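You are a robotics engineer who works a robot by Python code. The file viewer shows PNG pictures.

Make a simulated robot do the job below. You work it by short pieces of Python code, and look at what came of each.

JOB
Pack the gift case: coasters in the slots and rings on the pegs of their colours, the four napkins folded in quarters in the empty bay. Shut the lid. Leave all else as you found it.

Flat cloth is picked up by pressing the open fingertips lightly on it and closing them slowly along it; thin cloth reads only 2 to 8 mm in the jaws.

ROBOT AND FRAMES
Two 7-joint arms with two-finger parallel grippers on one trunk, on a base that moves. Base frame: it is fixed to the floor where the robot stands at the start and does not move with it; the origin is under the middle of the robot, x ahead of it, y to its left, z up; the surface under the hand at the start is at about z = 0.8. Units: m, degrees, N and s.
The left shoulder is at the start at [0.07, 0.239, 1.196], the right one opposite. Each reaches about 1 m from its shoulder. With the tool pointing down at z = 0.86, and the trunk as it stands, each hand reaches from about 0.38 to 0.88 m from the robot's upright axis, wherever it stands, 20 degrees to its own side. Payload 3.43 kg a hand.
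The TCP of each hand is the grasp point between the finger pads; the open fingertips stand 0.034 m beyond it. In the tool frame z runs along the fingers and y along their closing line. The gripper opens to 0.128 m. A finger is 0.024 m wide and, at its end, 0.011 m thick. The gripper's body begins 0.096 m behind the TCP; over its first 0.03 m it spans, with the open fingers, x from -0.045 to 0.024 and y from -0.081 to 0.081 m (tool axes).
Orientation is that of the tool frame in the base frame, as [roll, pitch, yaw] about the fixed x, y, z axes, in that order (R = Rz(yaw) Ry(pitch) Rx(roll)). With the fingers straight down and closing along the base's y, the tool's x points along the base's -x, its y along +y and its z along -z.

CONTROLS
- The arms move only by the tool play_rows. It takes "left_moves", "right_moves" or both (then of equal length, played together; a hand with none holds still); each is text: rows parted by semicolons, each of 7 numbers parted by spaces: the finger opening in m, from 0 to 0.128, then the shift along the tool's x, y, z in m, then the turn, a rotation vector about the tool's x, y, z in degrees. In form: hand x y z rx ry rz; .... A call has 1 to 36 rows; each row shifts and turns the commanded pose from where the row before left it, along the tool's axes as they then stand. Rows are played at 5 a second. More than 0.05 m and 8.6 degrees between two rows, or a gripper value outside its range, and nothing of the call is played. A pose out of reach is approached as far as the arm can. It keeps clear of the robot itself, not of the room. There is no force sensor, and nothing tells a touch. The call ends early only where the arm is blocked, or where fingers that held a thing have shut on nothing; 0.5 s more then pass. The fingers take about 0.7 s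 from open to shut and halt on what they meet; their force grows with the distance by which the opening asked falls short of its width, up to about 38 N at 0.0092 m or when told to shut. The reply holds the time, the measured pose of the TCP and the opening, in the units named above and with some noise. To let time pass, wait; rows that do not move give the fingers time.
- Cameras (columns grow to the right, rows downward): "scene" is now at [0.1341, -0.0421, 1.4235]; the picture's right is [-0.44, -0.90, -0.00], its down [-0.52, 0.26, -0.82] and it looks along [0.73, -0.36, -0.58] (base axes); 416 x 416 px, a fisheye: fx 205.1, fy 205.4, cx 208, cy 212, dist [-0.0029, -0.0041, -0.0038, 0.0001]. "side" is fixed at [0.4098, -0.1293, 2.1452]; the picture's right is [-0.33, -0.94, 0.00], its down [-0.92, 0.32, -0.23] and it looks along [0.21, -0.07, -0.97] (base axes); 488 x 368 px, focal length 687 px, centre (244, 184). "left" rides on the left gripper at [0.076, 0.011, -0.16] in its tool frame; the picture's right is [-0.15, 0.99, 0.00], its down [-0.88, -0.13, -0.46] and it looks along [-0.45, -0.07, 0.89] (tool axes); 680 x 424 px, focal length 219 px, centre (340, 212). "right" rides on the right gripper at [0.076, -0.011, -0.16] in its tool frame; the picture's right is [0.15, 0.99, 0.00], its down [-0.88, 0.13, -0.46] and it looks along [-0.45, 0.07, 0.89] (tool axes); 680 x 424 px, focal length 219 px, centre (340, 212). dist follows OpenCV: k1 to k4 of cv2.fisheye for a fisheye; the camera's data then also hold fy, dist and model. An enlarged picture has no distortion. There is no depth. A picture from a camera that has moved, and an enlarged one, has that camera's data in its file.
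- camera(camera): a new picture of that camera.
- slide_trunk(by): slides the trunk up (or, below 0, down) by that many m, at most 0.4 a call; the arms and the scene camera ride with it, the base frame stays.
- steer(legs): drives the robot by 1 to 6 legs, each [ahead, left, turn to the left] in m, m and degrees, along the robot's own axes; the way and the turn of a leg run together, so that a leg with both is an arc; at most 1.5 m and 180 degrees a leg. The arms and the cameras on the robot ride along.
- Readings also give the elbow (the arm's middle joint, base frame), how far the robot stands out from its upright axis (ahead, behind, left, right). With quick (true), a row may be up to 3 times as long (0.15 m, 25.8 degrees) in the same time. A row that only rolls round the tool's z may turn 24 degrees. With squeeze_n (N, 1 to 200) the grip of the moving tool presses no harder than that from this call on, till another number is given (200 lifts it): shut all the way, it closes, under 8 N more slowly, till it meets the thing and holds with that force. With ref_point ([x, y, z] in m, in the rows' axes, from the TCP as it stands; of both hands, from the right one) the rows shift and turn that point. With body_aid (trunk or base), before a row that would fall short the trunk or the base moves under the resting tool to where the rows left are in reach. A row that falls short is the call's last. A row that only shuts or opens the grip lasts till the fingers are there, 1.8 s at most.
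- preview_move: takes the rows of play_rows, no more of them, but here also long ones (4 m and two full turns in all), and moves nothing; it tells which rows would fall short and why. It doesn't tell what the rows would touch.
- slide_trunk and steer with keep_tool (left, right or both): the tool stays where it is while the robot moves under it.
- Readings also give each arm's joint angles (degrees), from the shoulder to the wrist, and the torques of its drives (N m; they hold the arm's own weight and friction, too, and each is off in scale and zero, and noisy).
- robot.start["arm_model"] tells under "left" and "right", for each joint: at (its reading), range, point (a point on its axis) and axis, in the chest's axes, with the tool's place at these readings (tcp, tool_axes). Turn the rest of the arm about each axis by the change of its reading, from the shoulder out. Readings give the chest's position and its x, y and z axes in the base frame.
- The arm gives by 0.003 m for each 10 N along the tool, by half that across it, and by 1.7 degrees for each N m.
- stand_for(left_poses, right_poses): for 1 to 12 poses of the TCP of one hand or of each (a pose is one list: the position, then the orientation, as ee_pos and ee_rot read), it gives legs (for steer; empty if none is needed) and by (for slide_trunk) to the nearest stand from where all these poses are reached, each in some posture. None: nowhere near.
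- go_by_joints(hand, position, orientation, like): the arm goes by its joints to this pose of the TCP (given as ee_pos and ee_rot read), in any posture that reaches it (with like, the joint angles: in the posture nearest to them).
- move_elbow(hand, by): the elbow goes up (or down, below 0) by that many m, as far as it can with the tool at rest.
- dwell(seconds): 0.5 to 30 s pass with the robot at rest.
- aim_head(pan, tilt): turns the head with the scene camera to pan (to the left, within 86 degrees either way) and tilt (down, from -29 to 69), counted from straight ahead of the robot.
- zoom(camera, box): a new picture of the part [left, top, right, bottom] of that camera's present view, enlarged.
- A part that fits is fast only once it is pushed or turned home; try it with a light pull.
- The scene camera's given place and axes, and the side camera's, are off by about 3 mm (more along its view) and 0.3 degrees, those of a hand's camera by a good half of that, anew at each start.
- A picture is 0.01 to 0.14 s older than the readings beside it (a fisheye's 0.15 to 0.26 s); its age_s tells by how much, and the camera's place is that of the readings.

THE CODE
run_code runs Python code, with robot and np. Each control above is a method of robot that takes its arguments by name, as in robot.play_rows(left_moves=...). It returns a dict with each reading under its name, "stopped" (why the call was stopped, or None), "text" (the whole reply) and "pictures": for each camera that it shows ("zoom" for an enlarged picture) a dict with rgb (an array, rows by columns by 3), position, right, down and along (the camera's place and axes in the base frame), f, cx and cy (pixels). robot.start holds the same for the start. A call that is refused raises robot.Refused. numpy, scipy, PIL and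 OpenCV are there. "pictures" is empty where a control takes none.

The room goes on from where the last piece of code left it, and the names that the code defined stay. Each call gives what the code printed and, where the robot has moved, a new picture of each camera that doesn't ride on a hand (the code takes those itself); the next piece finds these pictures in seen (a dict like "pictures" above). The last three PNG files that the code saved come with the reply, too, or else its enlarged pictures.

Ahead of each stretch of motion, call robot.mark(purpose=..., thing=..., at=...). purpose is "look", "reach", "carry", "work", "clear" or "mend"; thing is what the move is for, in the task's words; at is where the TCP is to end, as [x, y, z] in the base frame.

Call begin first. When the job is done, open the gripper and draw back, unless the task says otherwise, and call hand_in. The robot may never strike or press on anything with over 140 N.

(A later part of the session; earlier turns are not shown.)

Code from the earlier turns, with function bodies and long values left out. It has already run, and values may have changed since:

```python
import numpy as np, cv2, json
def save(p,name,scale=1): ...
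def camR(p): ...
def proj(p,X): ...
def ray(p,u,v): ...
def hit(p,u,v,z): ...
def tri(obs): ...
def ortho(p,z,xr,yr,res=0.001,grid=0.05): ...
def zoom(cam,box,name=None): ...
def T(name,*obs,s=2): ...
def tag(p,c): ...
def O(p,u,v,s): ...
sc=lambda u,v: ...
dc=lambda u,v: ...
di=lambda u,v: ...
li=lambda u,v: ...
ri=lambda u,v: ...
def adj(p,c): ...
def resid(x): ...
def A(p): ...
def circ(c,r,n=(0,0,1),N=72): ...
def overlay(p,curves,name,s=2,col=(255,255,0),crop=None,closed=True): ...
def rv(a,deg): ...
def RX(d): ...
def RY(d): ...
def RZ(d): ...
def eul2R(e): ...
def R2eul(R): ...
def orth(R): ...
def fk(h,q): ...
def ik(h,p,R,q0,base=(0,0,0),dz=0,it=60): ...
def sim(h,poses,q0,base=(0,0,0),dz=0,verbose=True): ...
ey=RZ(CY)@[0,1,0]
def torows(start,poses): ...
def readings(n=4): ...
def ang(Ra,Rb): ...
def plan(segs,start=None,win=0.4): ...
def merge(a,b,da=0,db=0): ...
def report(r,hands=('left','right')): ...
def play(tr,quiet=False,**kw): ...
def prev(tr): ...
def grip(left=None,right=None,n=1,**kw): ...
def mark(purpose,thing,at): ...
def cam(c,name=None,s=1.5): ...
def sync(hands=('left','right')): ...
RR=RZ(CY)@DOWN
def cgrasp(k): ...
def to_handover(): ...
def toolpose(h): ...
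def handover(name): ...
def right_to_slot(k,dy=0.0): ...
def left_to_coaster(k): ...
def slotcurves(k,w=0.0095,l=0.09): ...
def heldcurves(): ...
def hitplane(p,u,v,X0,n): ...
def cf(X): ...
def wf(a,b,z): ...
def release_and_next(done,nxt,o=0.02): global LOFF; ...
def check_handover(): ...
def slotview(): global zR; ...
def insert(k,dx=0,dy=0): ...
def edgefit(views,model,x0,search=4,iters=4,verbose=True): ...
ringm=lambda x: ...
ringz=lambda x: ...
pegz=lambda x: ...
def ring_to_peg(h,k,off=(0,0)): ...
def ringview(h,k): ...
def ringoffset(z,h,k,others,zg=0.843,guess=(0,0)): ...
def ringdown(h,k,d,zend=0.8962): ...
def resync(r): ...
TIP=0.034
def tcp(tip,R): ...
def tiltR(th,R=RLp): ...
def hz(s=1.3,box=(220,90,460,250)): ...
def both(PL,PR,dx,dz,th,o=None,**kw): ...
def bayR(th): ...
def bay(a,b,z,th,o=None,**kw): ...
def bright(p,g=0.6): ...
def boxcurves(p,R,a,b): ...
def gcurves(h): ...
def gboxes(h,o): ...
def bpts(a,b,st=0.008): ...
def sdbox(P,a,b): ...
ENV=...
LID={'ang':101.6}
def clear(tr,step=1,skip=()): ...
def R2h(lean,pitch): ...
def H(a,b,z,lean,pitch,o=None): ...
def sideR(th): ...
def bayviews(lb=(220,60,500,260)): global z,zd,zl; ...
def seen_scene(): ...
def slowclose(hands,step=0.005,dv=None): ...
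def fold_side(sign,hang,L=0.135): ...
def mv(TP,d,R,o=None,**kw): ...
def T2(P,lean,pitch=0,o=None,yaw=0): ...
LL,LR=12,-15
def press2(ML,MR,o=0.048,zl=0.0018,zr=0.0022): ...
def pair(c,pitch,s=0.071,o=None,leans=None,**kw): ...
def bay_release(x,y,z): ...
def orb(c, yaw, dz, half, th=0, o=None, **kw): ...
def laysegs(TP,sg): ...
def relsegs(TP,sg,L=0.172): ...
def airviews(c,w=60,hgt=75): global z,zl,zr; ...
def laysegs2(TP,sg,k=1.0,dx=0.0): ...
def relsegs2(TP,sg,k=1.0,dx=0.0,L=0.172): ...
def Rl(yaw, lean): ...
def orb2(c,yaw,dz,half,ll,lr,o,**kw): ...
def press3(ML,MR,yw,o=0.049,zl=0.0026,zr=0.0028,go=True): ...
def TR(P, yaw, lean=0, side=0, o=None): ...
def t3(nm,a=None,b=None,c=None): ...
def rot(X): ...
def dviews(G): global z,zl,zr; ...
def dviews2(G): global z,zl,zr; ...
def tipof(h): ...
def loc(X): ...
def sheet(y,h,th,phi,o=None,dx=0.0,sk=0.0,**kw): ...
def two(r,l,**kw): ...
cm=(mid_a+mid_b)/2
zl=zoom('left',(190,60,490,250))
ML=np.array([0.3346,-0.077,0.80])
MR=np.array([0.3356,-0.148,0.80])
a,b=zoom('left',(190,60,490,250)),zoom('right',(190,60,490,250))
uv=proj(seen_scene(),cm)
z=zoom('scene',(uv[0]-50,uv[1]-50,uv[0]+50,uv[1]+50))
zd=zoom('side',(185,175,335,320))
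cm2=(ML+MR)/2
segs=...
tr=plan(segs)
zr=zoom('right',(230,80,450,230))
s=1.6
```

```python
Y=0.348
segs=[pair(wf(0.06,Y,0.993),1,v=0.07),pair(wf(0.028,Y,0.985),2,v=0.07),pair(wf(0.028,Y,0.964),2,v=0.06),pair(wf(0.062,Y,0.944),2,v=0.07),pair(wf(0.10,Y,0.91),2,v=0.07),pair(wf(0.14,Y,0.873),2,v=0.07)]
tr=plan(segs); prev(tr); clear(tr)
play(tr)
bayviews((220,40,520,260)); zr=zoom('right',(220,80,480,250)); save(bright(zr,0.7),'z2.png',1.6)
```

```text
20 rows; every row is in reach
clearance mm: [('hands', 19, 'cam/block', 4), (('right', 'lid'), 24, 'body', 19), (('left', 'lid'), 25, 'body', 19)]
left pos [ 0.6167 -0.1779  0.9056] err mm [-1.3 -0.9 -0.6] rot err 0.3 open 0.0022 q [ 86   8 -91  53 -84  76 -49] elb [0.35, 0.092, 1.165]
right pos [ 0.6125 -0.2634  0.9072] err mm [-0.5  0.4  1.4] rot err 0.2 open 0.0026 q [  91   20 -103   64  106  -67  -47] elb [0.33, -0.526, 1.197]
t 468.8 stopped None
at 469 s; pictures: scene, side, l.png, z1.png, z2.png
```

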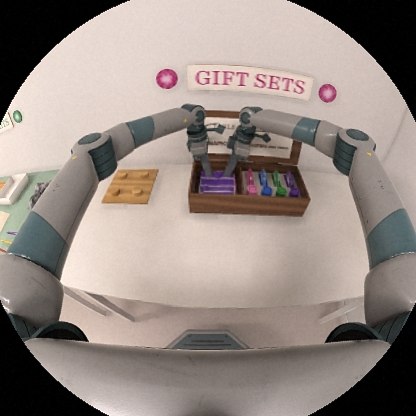

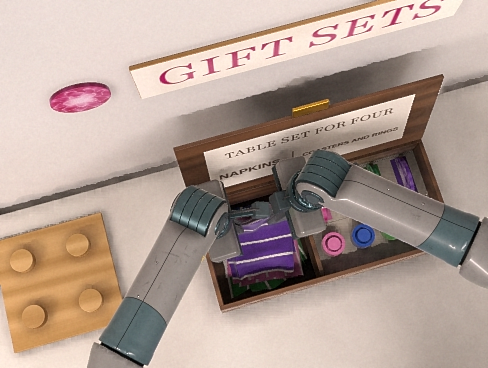

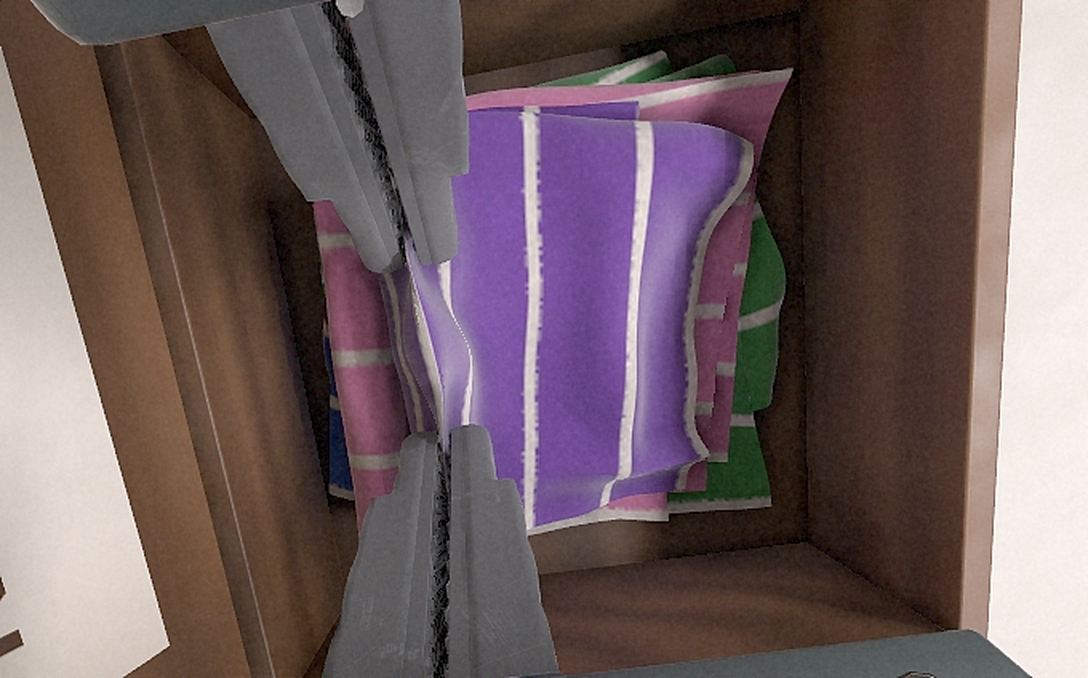

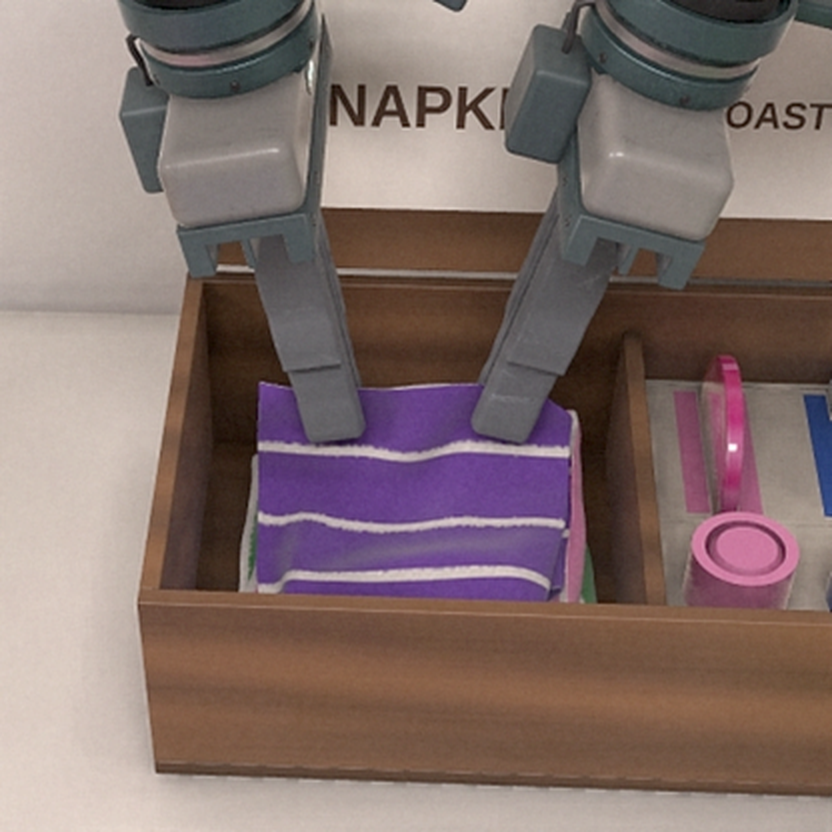

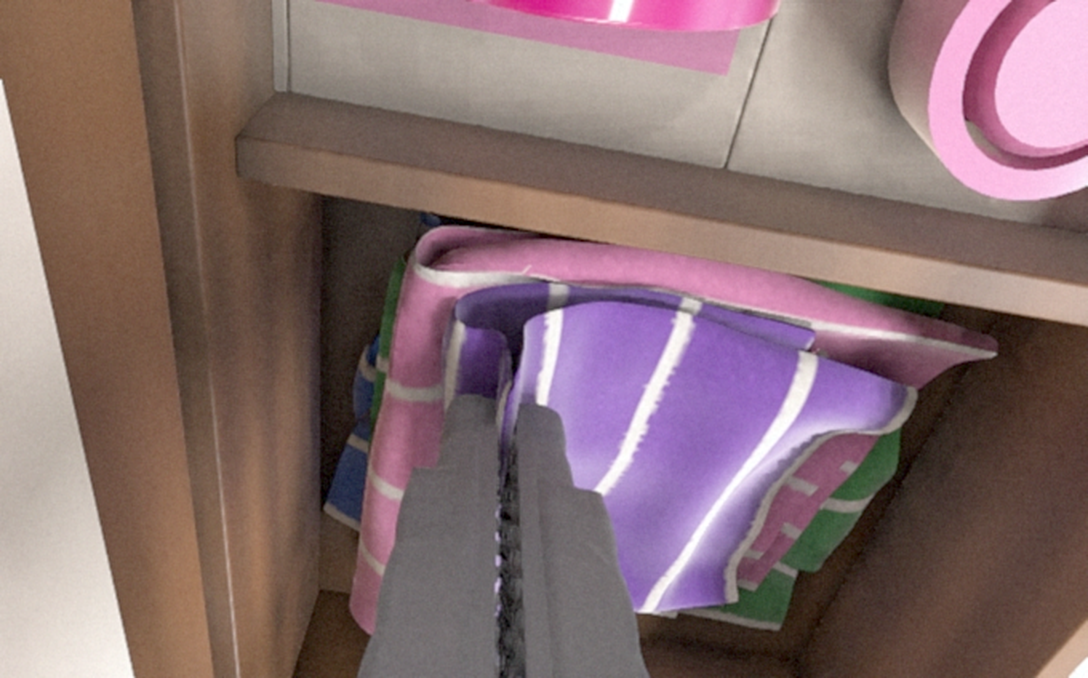

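```python
tr=plan([pair(wf(0.161,Y,0.877),8,v=0.03)]); prev(tr); clear(tr); play(tr)
bayviews((220,40,520,260)); zr=zoom('right',(220,80,480,250)); save(bright(zr,0.7),'z2.png',1.6)
```

```text
5 rows; every row is in reach
clearance mm: [(('right', 'lid'), 18, 'body', 4), (('left', 'lid'), 19, 'body', 4), ('hands', 19, 'cam/block', 2), (('right', 'back'), 26, 'tip', 4), (('left', 'back'), 26, 'tip', 4)]
left pos [ 0.635  -0.1795  0.9092] err mm [-0.5 -1.4 -0.7] rot err 0.4 open 0.0022 q [ 86   8 -92  55 -88  72 -48] elb [0.35, 0.096, 1.168]
right pos [ 0.6307 -0.2646  0.9106] err mm [0.2 0.2 1.1] rot err 0.3 open 0.0026 q [  92   20 -103   65  102  -63  -46] elb [0.329, -0.53, 1.2]
t 470.4 stopped None
at 470 s; pictures: scene, side, l.png, z1.png, z2.png
```

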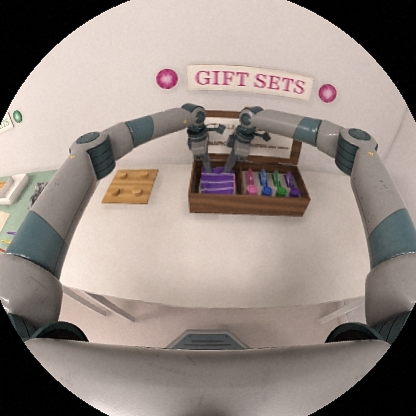

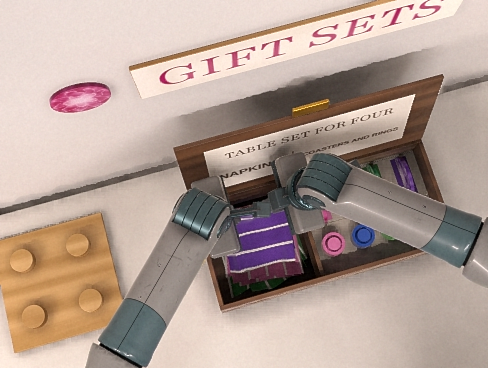

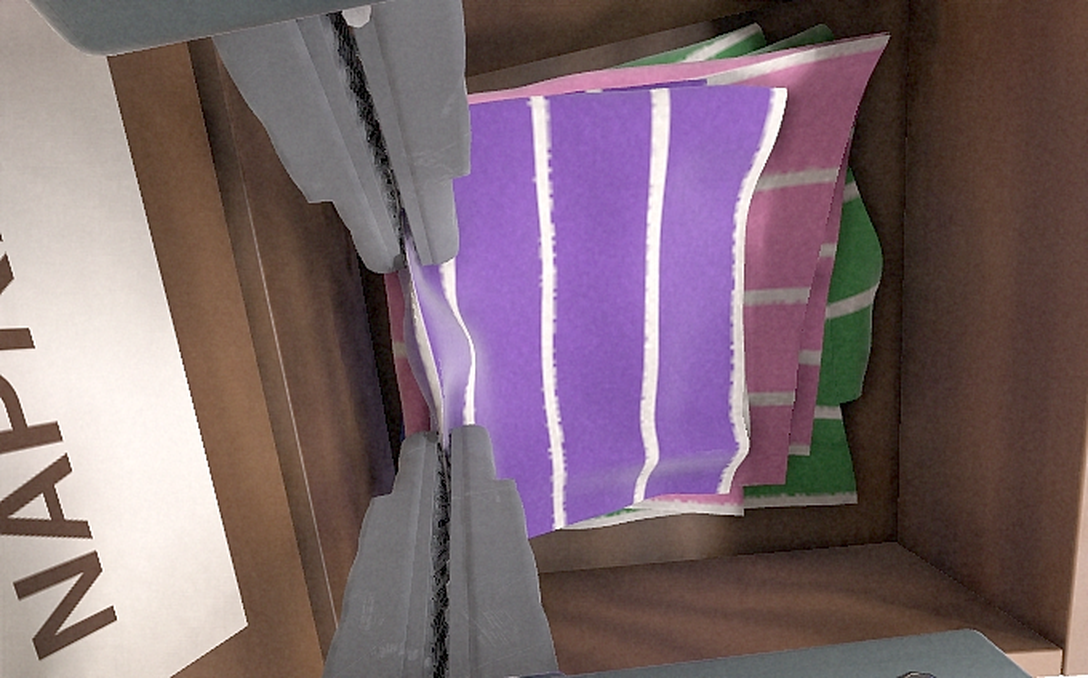

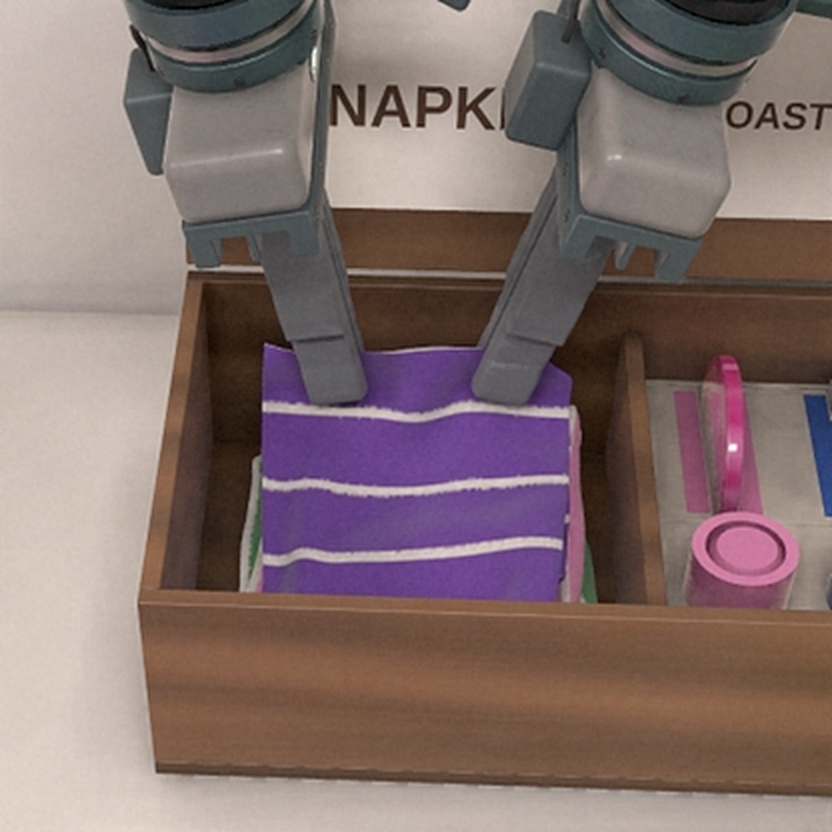

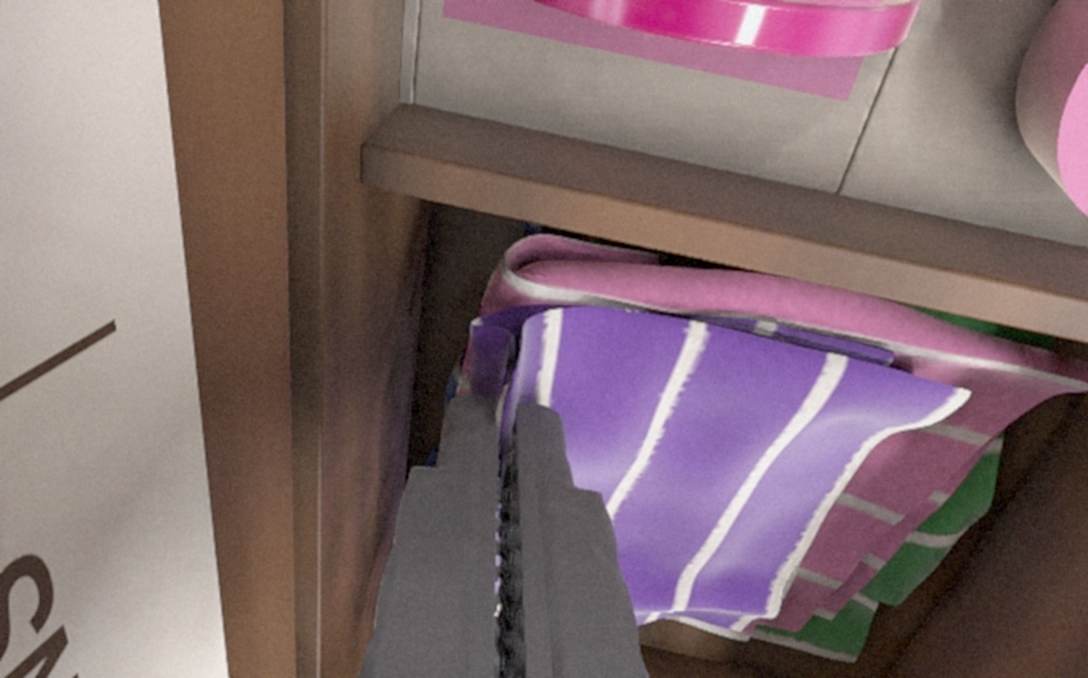

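```python
rel=[pair(wf(0.161,Y,0.874),10,o=0.02,T=0.7),pair(wf(0.169,Y,0.876),14,o=0.02,v=0.03),pair(wf(0.167,Y,0.912),15,o=0.022,v=0.07),
     pair(wf(0.13,Y,0.97),14,o=0.026,v=0.15),
     dict(left=T2(np.array([0.47,-0.10,1.03]),10,8,0.04),right=T2(wf(0.11,0.24,1.10),-4,16,0.03),v=0.2)]
tr=plan(rel); prev(tr); clear(tr)
mark('clear','purple napkin',tr['left'][-1][0]); play(tr)
zd=zoom('side',(185,175,335,320)); save(bright(zd,0.7),'z2.png',2)
c=proj(seen_scene(),wf(0.1,0.35,0.86)); z=zoom('scene',(c[0]-32,c[1]-32,c[0]+32,c[1]+32)); save(bright(z,0.8),'z1.png',2)
zr=cam('right','r.png',1.8)
```

```text
16 rows; every row is in reach
clearance mm: [(('right', 'back'), 8, 'tip', 6), (('left', 'back'), 9, 'tip', 6), (('right', 'lid'), 17, 'tip', 6), (('left', 'lid'), 17, 'tip', 6), ('hands', 19, 'cam/block', 4)]
left pos [ 0.4651 -0.0946  1.063 ] err mm [-0.6 -0.8 -0.2] rot err 0.3 open 0.0397 q [101  31 -90 103 -83  81 -21] elb [0.299, 0.261, 1.27]
right pos [ 0.5707 -0.3273  1.1344] err mm [-0.3  0.2  1.8] rot err 0.3 open 0.031 q [ 115   29 -105   85  101  -77  -33] elb [0.272, -0.591, 1.354]
t 474.2 stopped None
at 474 s; pictures: scene, side, z2.png, z1.png, r.png
```

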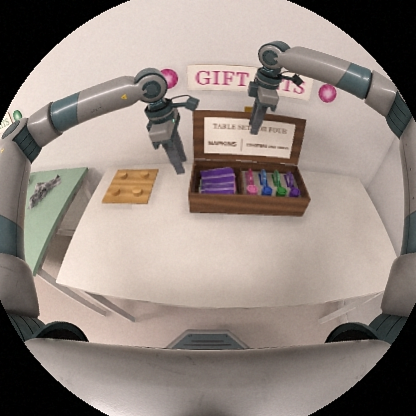

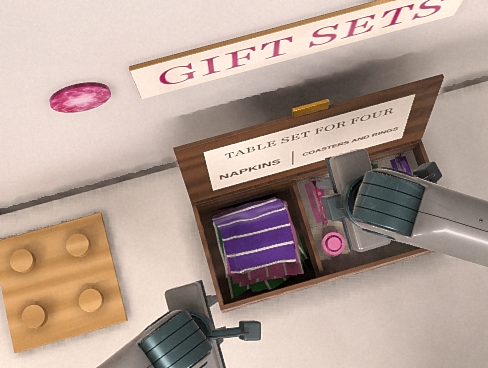

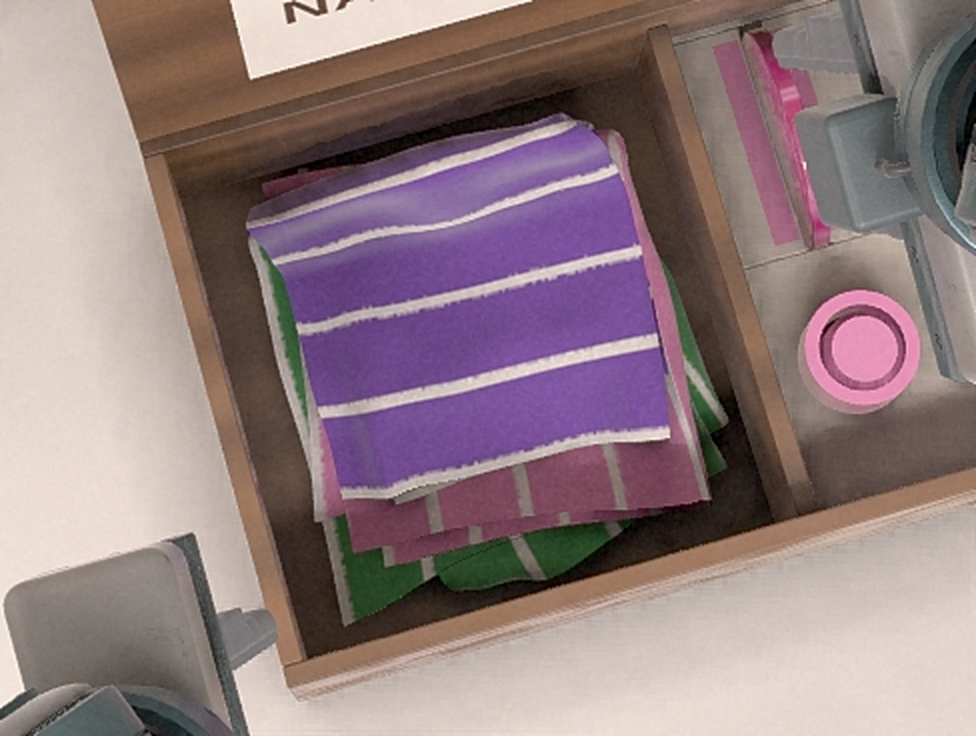

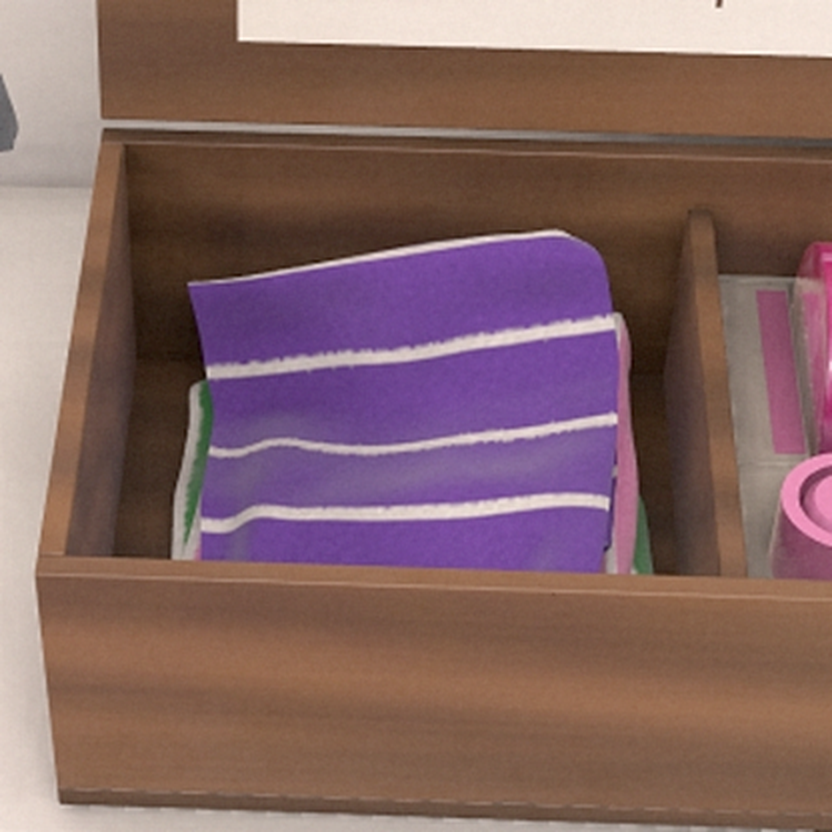

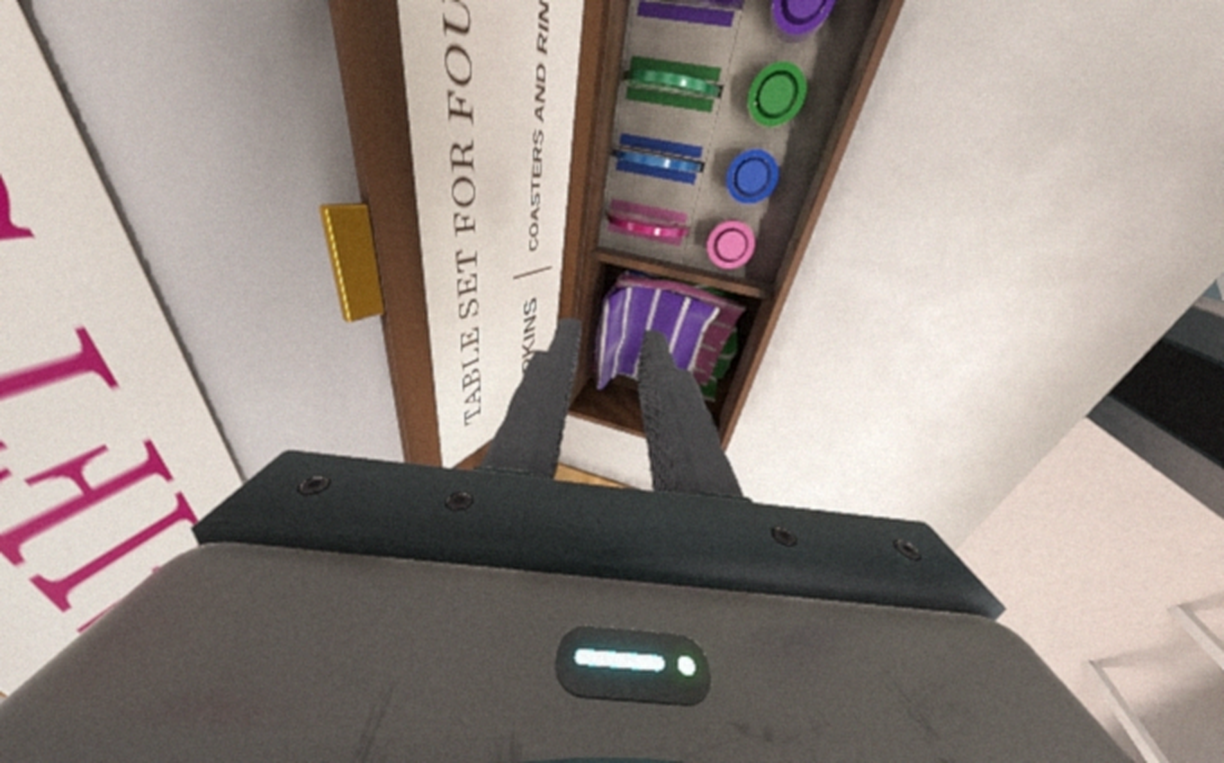

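```python
tag(zd,'side'); zr=zoom('right',(315,135,425,235)); save(bright(zr,0.7),'r.png',1.8)
for nm,a,b in [('ridge L',(188,283),(248,226)),('ridge R',(562,233),(575,122)),('s3 L',(208,373),(273,261)),('s3 R',(615,322),(617,169)),('s2 L',(210,452),(298,330)),('s2 R',(615,418),(640,250)),('s1 L',(202,525),(319,412)),('s1 R',(608,503),(659,341))]:
    X,res=tri([(z,a[0]/2,a[1]/2),(A(zd),b[0]/2,b[1]/2)]); print(nm,np.round(cf(X),3),res)
zl=cam('left'); uv=proj(zl,wf(0.11,0.35,0.85)); print(uv); zl=zoom('left',(uv[0]-70,uv[1]-60,uv[0]+70,uv[1]+60)); save(bright(zl,0.7),'l.png',1.8)
```

```text
ridge L [0.168 0.422 0.864] [0.0017 0.0017]
ridge R [0.168 0.299 0.889] [0.0045 0.0045]
s3 L [0.158 0.416 0.834] [0.0012 0.0012]
s3 R [0.151 0.284 0.867] [0.0014 0.0014]
s2 L [0.132 0.414 0.823] [0.0012 0.0012]
s2 R [0.121 0.283 0.853] [0.0018 0.0018]
s1 L [0.1   0.414 0.821] [0.0012 0.0012]
s1 R [0.087 0.286 0.848] [0.0019 0.0019]
[276.26323252 113.2342291 ]
at 474 s; pictures: r.png, l.png
```

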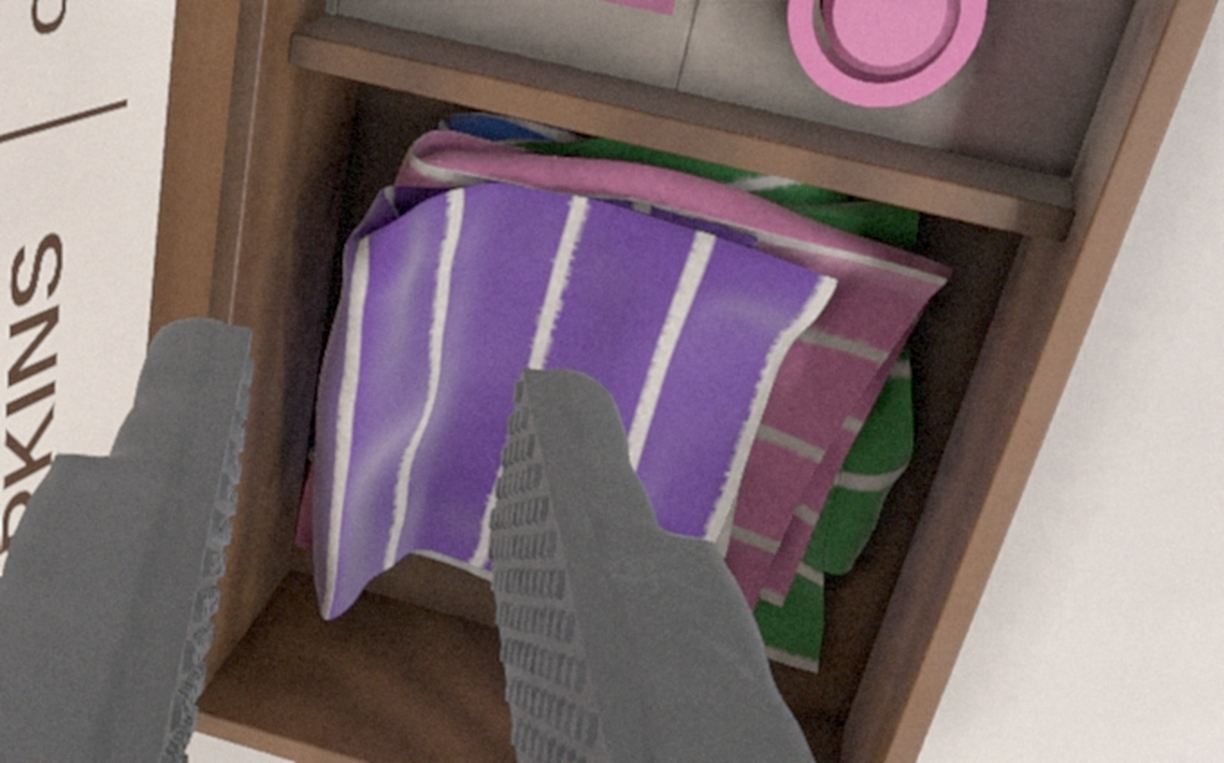

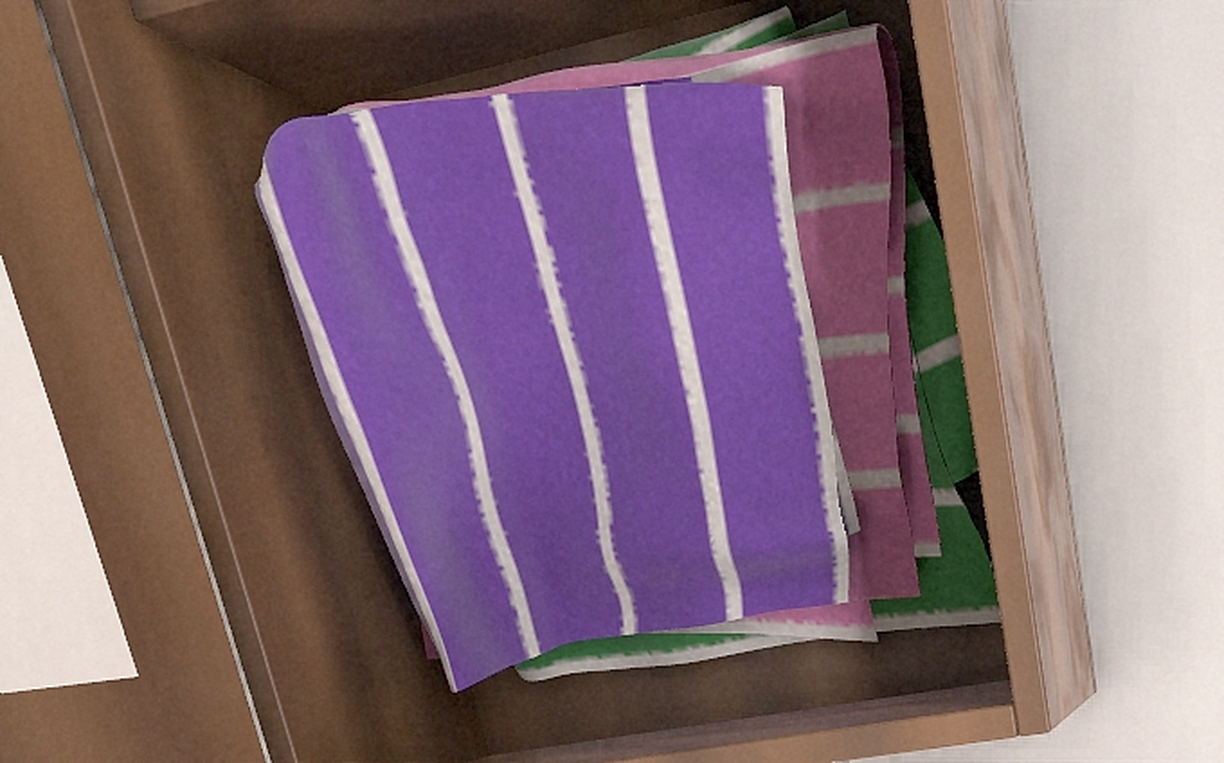

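```python
zr=zoom('right',(160,100,240,190)); save(zr,'r.png',1.8)
zd=zoom('side',(283,88,339,130)); tag(zd,'side'); save(zd,'z2.png',2)
pl=cam('left'); uv=proj(pl,np.array([0.719,-0.347,1.12])); print(uv)
c=proj(seen_scene(),np.array([0.719,-0.347,1.12])); z=zoom('scene',(c[0]-22,c[1]-22,c[0]+22,c[1]+22)); save(z,'z1.png',2)
print(ENV,LID)
```

```text
[-270.18897004 -161.29482815]
[('front', [0, 0, 0.8], [0.008, 0.45, 0.899]), ('back', [0.198, 0, 0.8], [0.206, 0.45, 0.899]), ('leftwall', [0, 0.442, 0.8], [0.206, 0.45, 0.899]), ('rightwall', [0, 0, 0.8], [0.206, 0.008, 0.899]), ('divider', [0, 0.25, 0.8], [0.2, 0.257, 0.881]), ('floor', [0, 0, 0.8], [0.2, 0.45, 0.809]), ('rings', [0.038, 0.02, 0.8], [0.081, 0.238, 0.88]), ('coasters', [0.105, 0.036, 0.8], [0.193, 0.222, 0.897]), ('table', [-0.32, -0.48, 0.7], [0.32, 0.92, 0.8]), ('wall', [0.325, -0.6, 0], [0.4, 1.5, 2]), ('board', [0.035, 0.63, 0.8], [0.26, 0.85, 0.833])] {'ang': 101.6}
at 474 s; pictures: r.png, z2.png, z1.png
```

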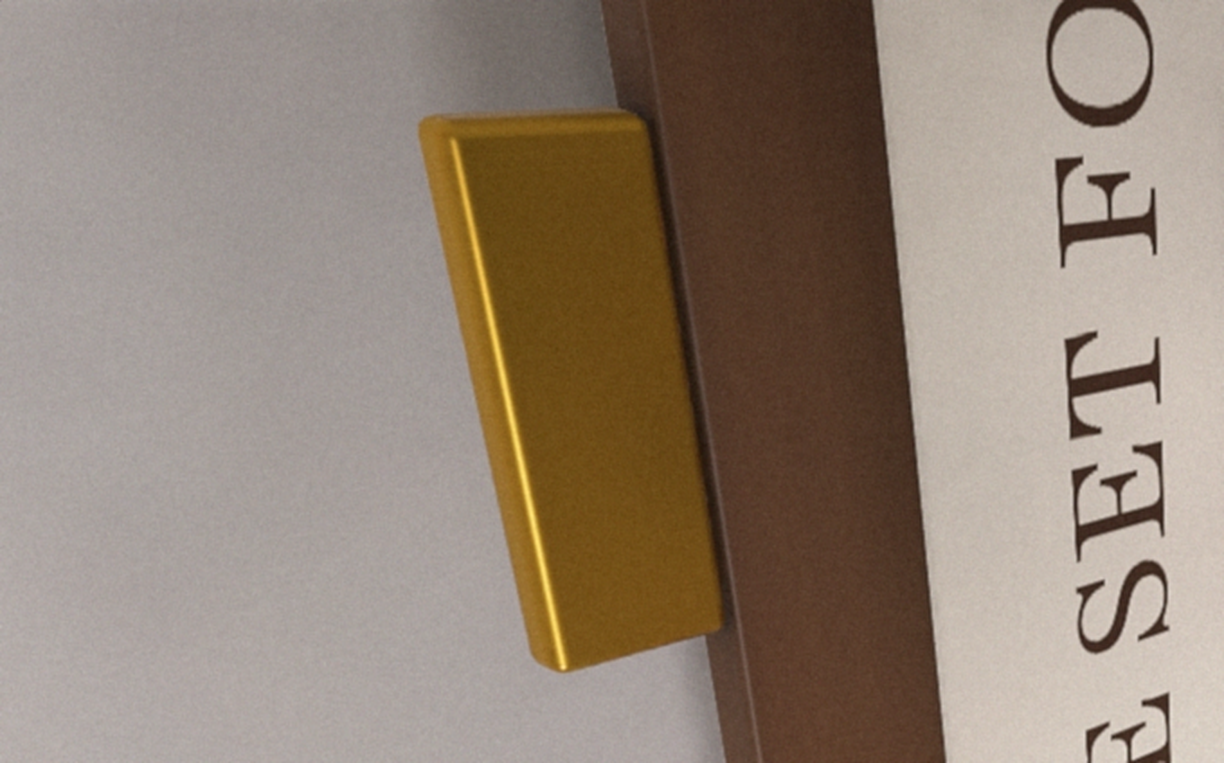

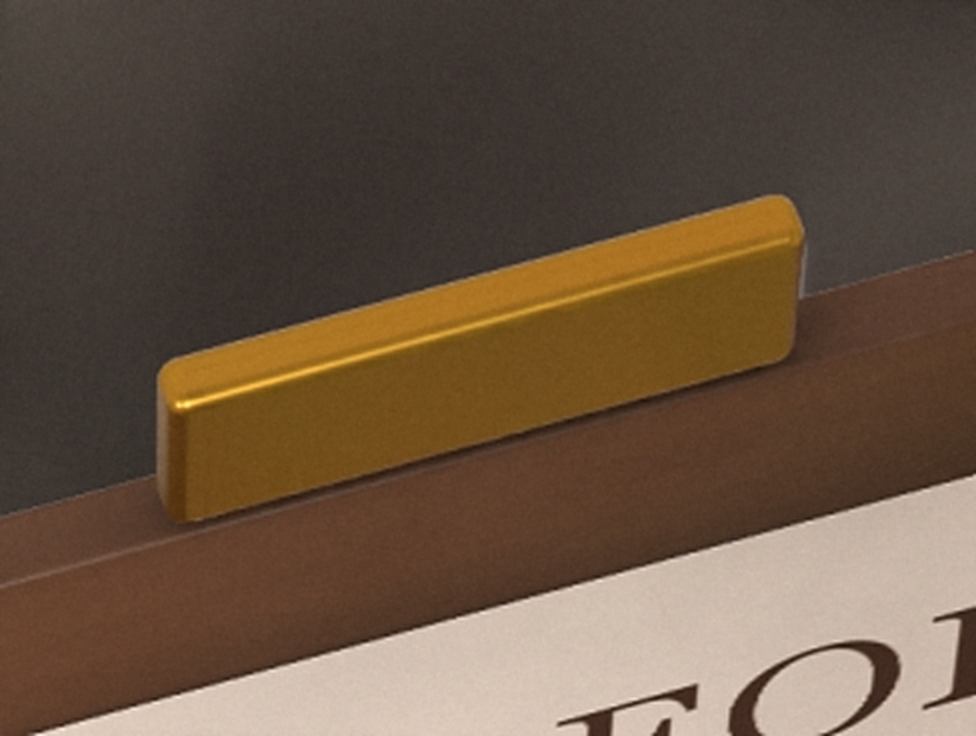

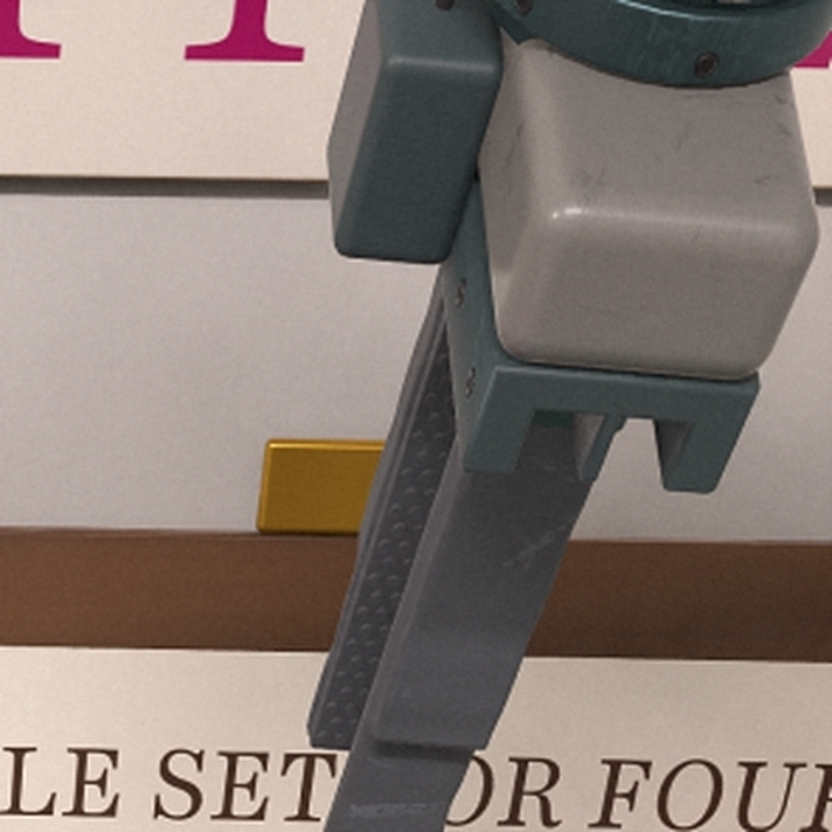

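```python
Az=A(zd)
for nm,o in [('top front L',[(zr,562/1.8,672/1.8),(Az,180/2,407/2),(z,268/2,445/2)]),('top front R',[(zr,451/1.8,130/1.8),(Az,800/2,238/2)]),
             ('top back L',[(zr,533/1.8,660/1.8),(Az,162/2,360/2)]),('top back R',[(zr,418/1.8,120/1.8),(Az,783/2,193/2)]),
             ('base front L',[(zr,722/1.8,630/1.8),(Az,180/2,523/2),(z,259/2,533/2)]),('base front R',[(zr,646/1.8,120/1.8),(Az,793/2,358/2)])]:
    X,res=tri(o); print(nm,np.round(X,4),np.round(cf(X),4),res)
zs=zoom('side',(165,135,235,225)); tag(zs,'side'); save(bright(zs,0.7),'z2.png',2)
c=proj(seen_scene(),wf(0.206,0.45,0.9)); zh=zoom('scene',(c[0]-14,c[1]-14,c[0]+14,c[1]+14)); save(bright(zh,0.7),'z1.png',2)
uv=proj(pl,wf(0.206,0.45,0.9)); print(uv); zlh=zoom('left',(uv[0]-40,uv[1]-30,uv[0]+40,uv[1]+30)); save(bright(zlh,0.7),'l.png',1.6)
```

```text
top front L [ 0.7226 -0.3173  1.1254] [0.2514 0.2566 1.1254] [0.0018 0.0021 0.0023]
top front R [ 0.7176 -0.377   1.1286] [0.2499 0.1968 1.1286] [0.0003 0.0003]
top back L [ 0.7256 -0.3188  1.1283] [0.2545 0.2553 1.1283] [0.0002 0.0002]
top back R [ 0.7223 -0.3772  1.1279] [0.2546 0.1968 1.1279] [0.0003 0.0003]
base front L [ 0.7182 -0.3171  1.1057] [0.247  0.2566 1.1057] [0.0019 0.0021 0.0022]
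base front R [ 0.7129 -0.3769  1.1092] [0.2451 0.1965 1.1092] [0.0003 0.0003]
[225.04580158 183.77217007]
at 474 s; pictures: z2.png, z1.png, l.png
```

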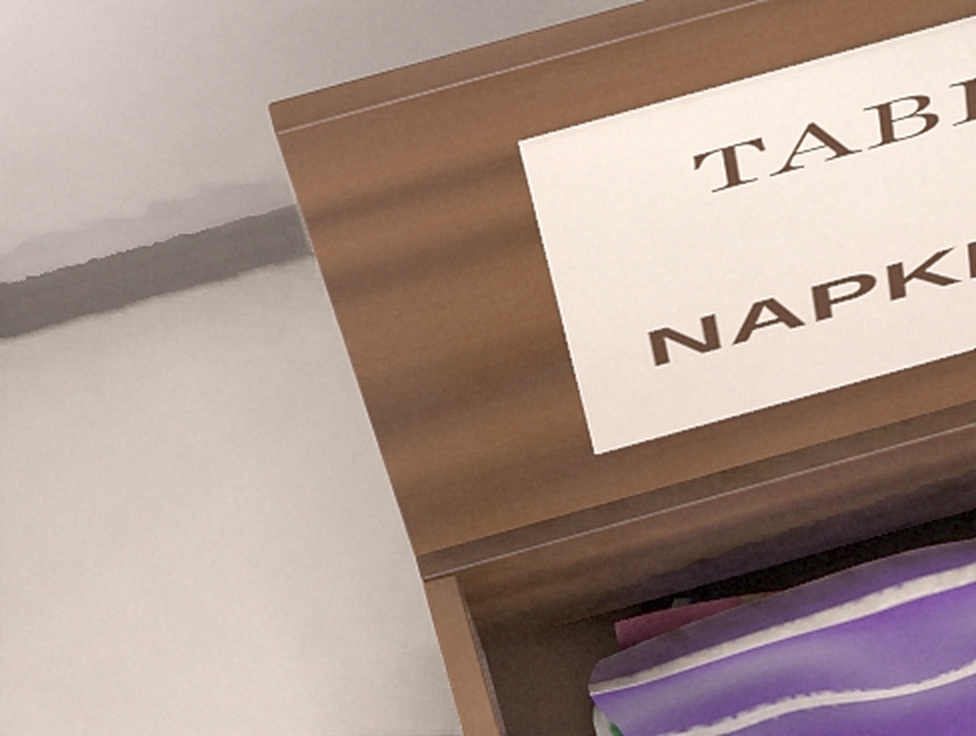

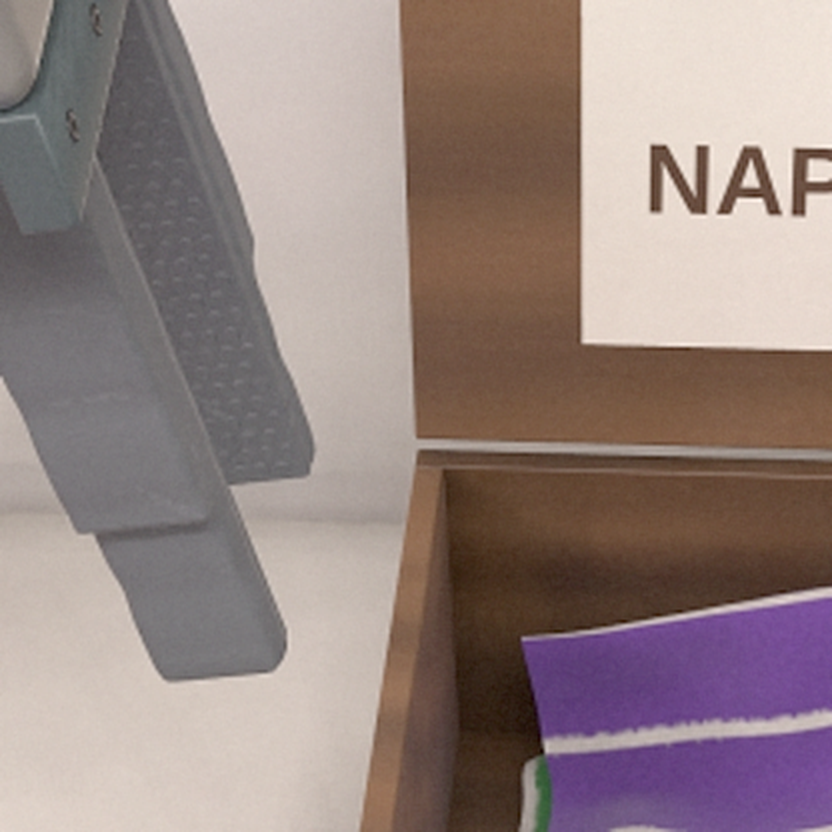

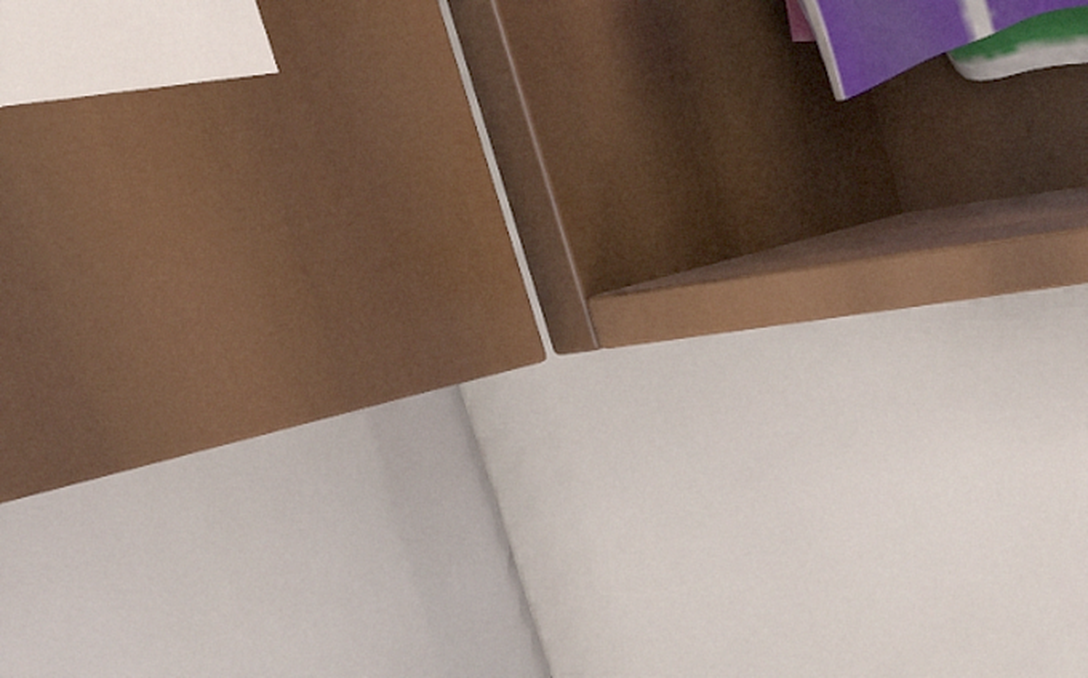

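```python
def pat(a,z_,pitch,yaw=0,o=0.062,b=0.345):
    R=rv(ey,-pitch)@RZ(yaw)@RR; return (tcp(wf(a,b,z_),R),R,o)
HX,HZ=0.208,0.901
def lidpose(phi,pitch,r=0.2135,o=0.02,back=0.0,off=0.0025):
    t=np.radians(phi); u_=np.array([-np.cos(t),np.sin(t)]); n_=np.array([np.sin(t),np.cos(t)])
    q=np.array([HX,HZ])+r*u_+off*n_; R=R2h(0,pitch); P=wf(q[0],0.2265,q[1])-back*R[:,2]
    return (tcp(P,R),R,o)
print(cf(lidpose(101.6,10,r=0.2313)[0]+lidpose(101.6,10)[1][:,2]*TIP))
segs=[dict(left=pat(0.075,0.985,9,yaw=40,o=0.05,b=0.375),right=lidpose(101.6,14,back=0.075,o=0.028,off=-0.03)),
      dict(left=pat(0.125,0.915,12),right=lidpose(101.6,10,back=0.045,o=0.026),v=0.12),
      dict(left=pat(0.138,0.882,12),v=0.07),dict(left=pat(0.166,0.864,14),v=0.04),dict(left=pat(0.172,0.84,14),v=0.035),dict(left=pat(0.172,0.84,14),T=0.5),
      dict(left=pat(0.166,0.90,14),v=0.08),dict(left=pat(0.12,0.95,12),v=0.15)]
tr=plan(segs); prev(tr); clear(tr)
```

```text
[0.25695826 0.2265     1.12707306]
32 rows; right hand would fall short: row 11, 12, 13 (row 11: the arm is stretched; short by 0.006 m and 0.0 degrees; the last pose is in reach with the trunk moved by 0.1 m; with body_aid the robot looks for a place from which the rows are in reach)
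clearance mm: [(('left', 'back'), 14, 'tip', 23), (('left', 'floor'), 28, 'tip', 23), (('left', 'lid'), 29, 'tip', 27), (('right', 'lid'), 30, 'tip', 13)]
at 474 s; pictures: scene, side
```

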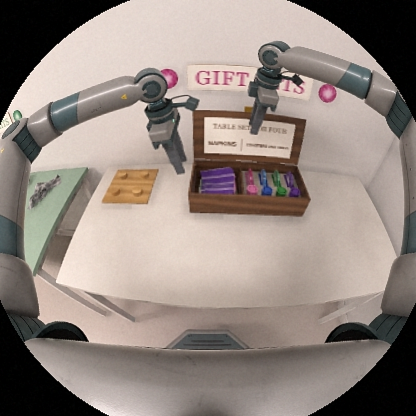

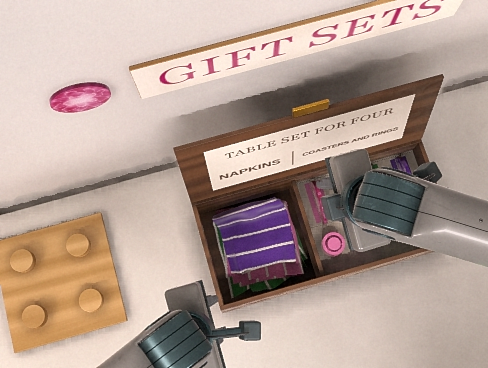

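```python
PH0=100.4
segs=[dict(left=pat(0.075,0.985,9,yaw=40,o=0.05,b=0.375),right=T2(wf(0.185,0.228,1.152),0,22,0.03)),
      dict(left=pat(0.125,0.915,12),right=lidpose(PH0,23,r=0.252,o=0.03),v=0.12),
      dict(left=pat(0.138,0.882,12),v=0.07),dict(left=pat(0.166,0.864,14),v=0.04),dict(left=pat(0.172,0.84,14),v=0.035),dict(left=pat(0.172,0.84,14),T=0.5),
      dict(left=pat(0.166,0.90,14),v=0.08),dict(left=pat(0.11,0.96,12),v=0.15),dict(left=pat(0.0,1.0,8,b=0.47,o=0.05),v=0.2)]
tr=plan(segs); prev(tr); clear(tr)
def pit(phi): return float(np.interp(phi,[0,45,80,PH0],[54,40,27,23]))
arc=[dict(right=lidpose(PH0,23,o=0.026),v=0.05)]+[dict(right=lidpose(ph,pit(ph),o=0.024),v=0.09) for ph in np.linspace(PH0,0,15)[1:]]
tr2=plan(arc,start={h:tr[h][-1] for h in tr}); prev({'right':tr['right'][:14]+tr2['right']})
```

```text
37 rows; every row is in reach
clearance mm: [(('left', 'back'), 14, 'tip', 23), (('right', 'lid'), 19, 'tip', 13), (('left', 'floor'), 28, 'tip', 23), (('left', 'lid'), 29, 'tip', 27)]
42 rows; every row is in reach
at 474 s; pictures: scene, side
```

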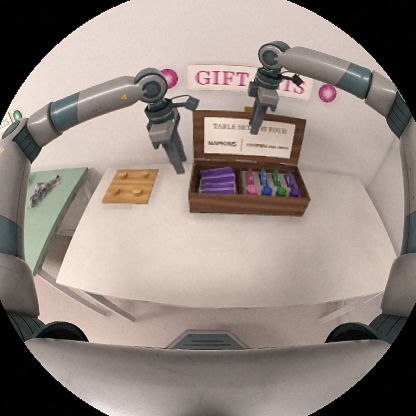

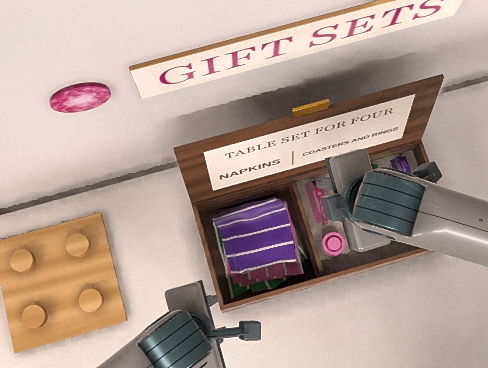

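```python
tr=plan(segs[:-1]); mark('work','purple napkin',tr['left'][22][0]); play(tr)
zl=zoom('left',(230,70,450,230)); save(bright(zl,0.7),'l.png',1.7)
c=proj(seen_scene(),wf(0.1,0.35,0.86)); z=zoom('scene',(c[0]-32,c[1]-32,c[0]+32,c[1]+32)); save(bright(z,0.8),'z1.png',2)
zr=zoom('right',(250,110,450,240)); save(bright(zr,0.8),'r.png',1.6)
```

```text
left pos [ 0.5781 -0.2223  0.9923] err mm [-1.4 -1.9 -1. ] rot err 0.2 open 0.0605 q [  96    5  -96   70  -93   81 -118] elb [0.349, 0.072, 1.239]
right pos [ 0.712  -0.3467  1.1811] err mm [-0.1  0.2  1.4] rot err 0.3 open 0.031 q [ 112   14 -105   47   99  -78  -55] elb [0.312, -0.486, 1.346]
t 481.3 stopped None
at 481 s; pictures: scene, side, l.png, z1.png, r.png
```

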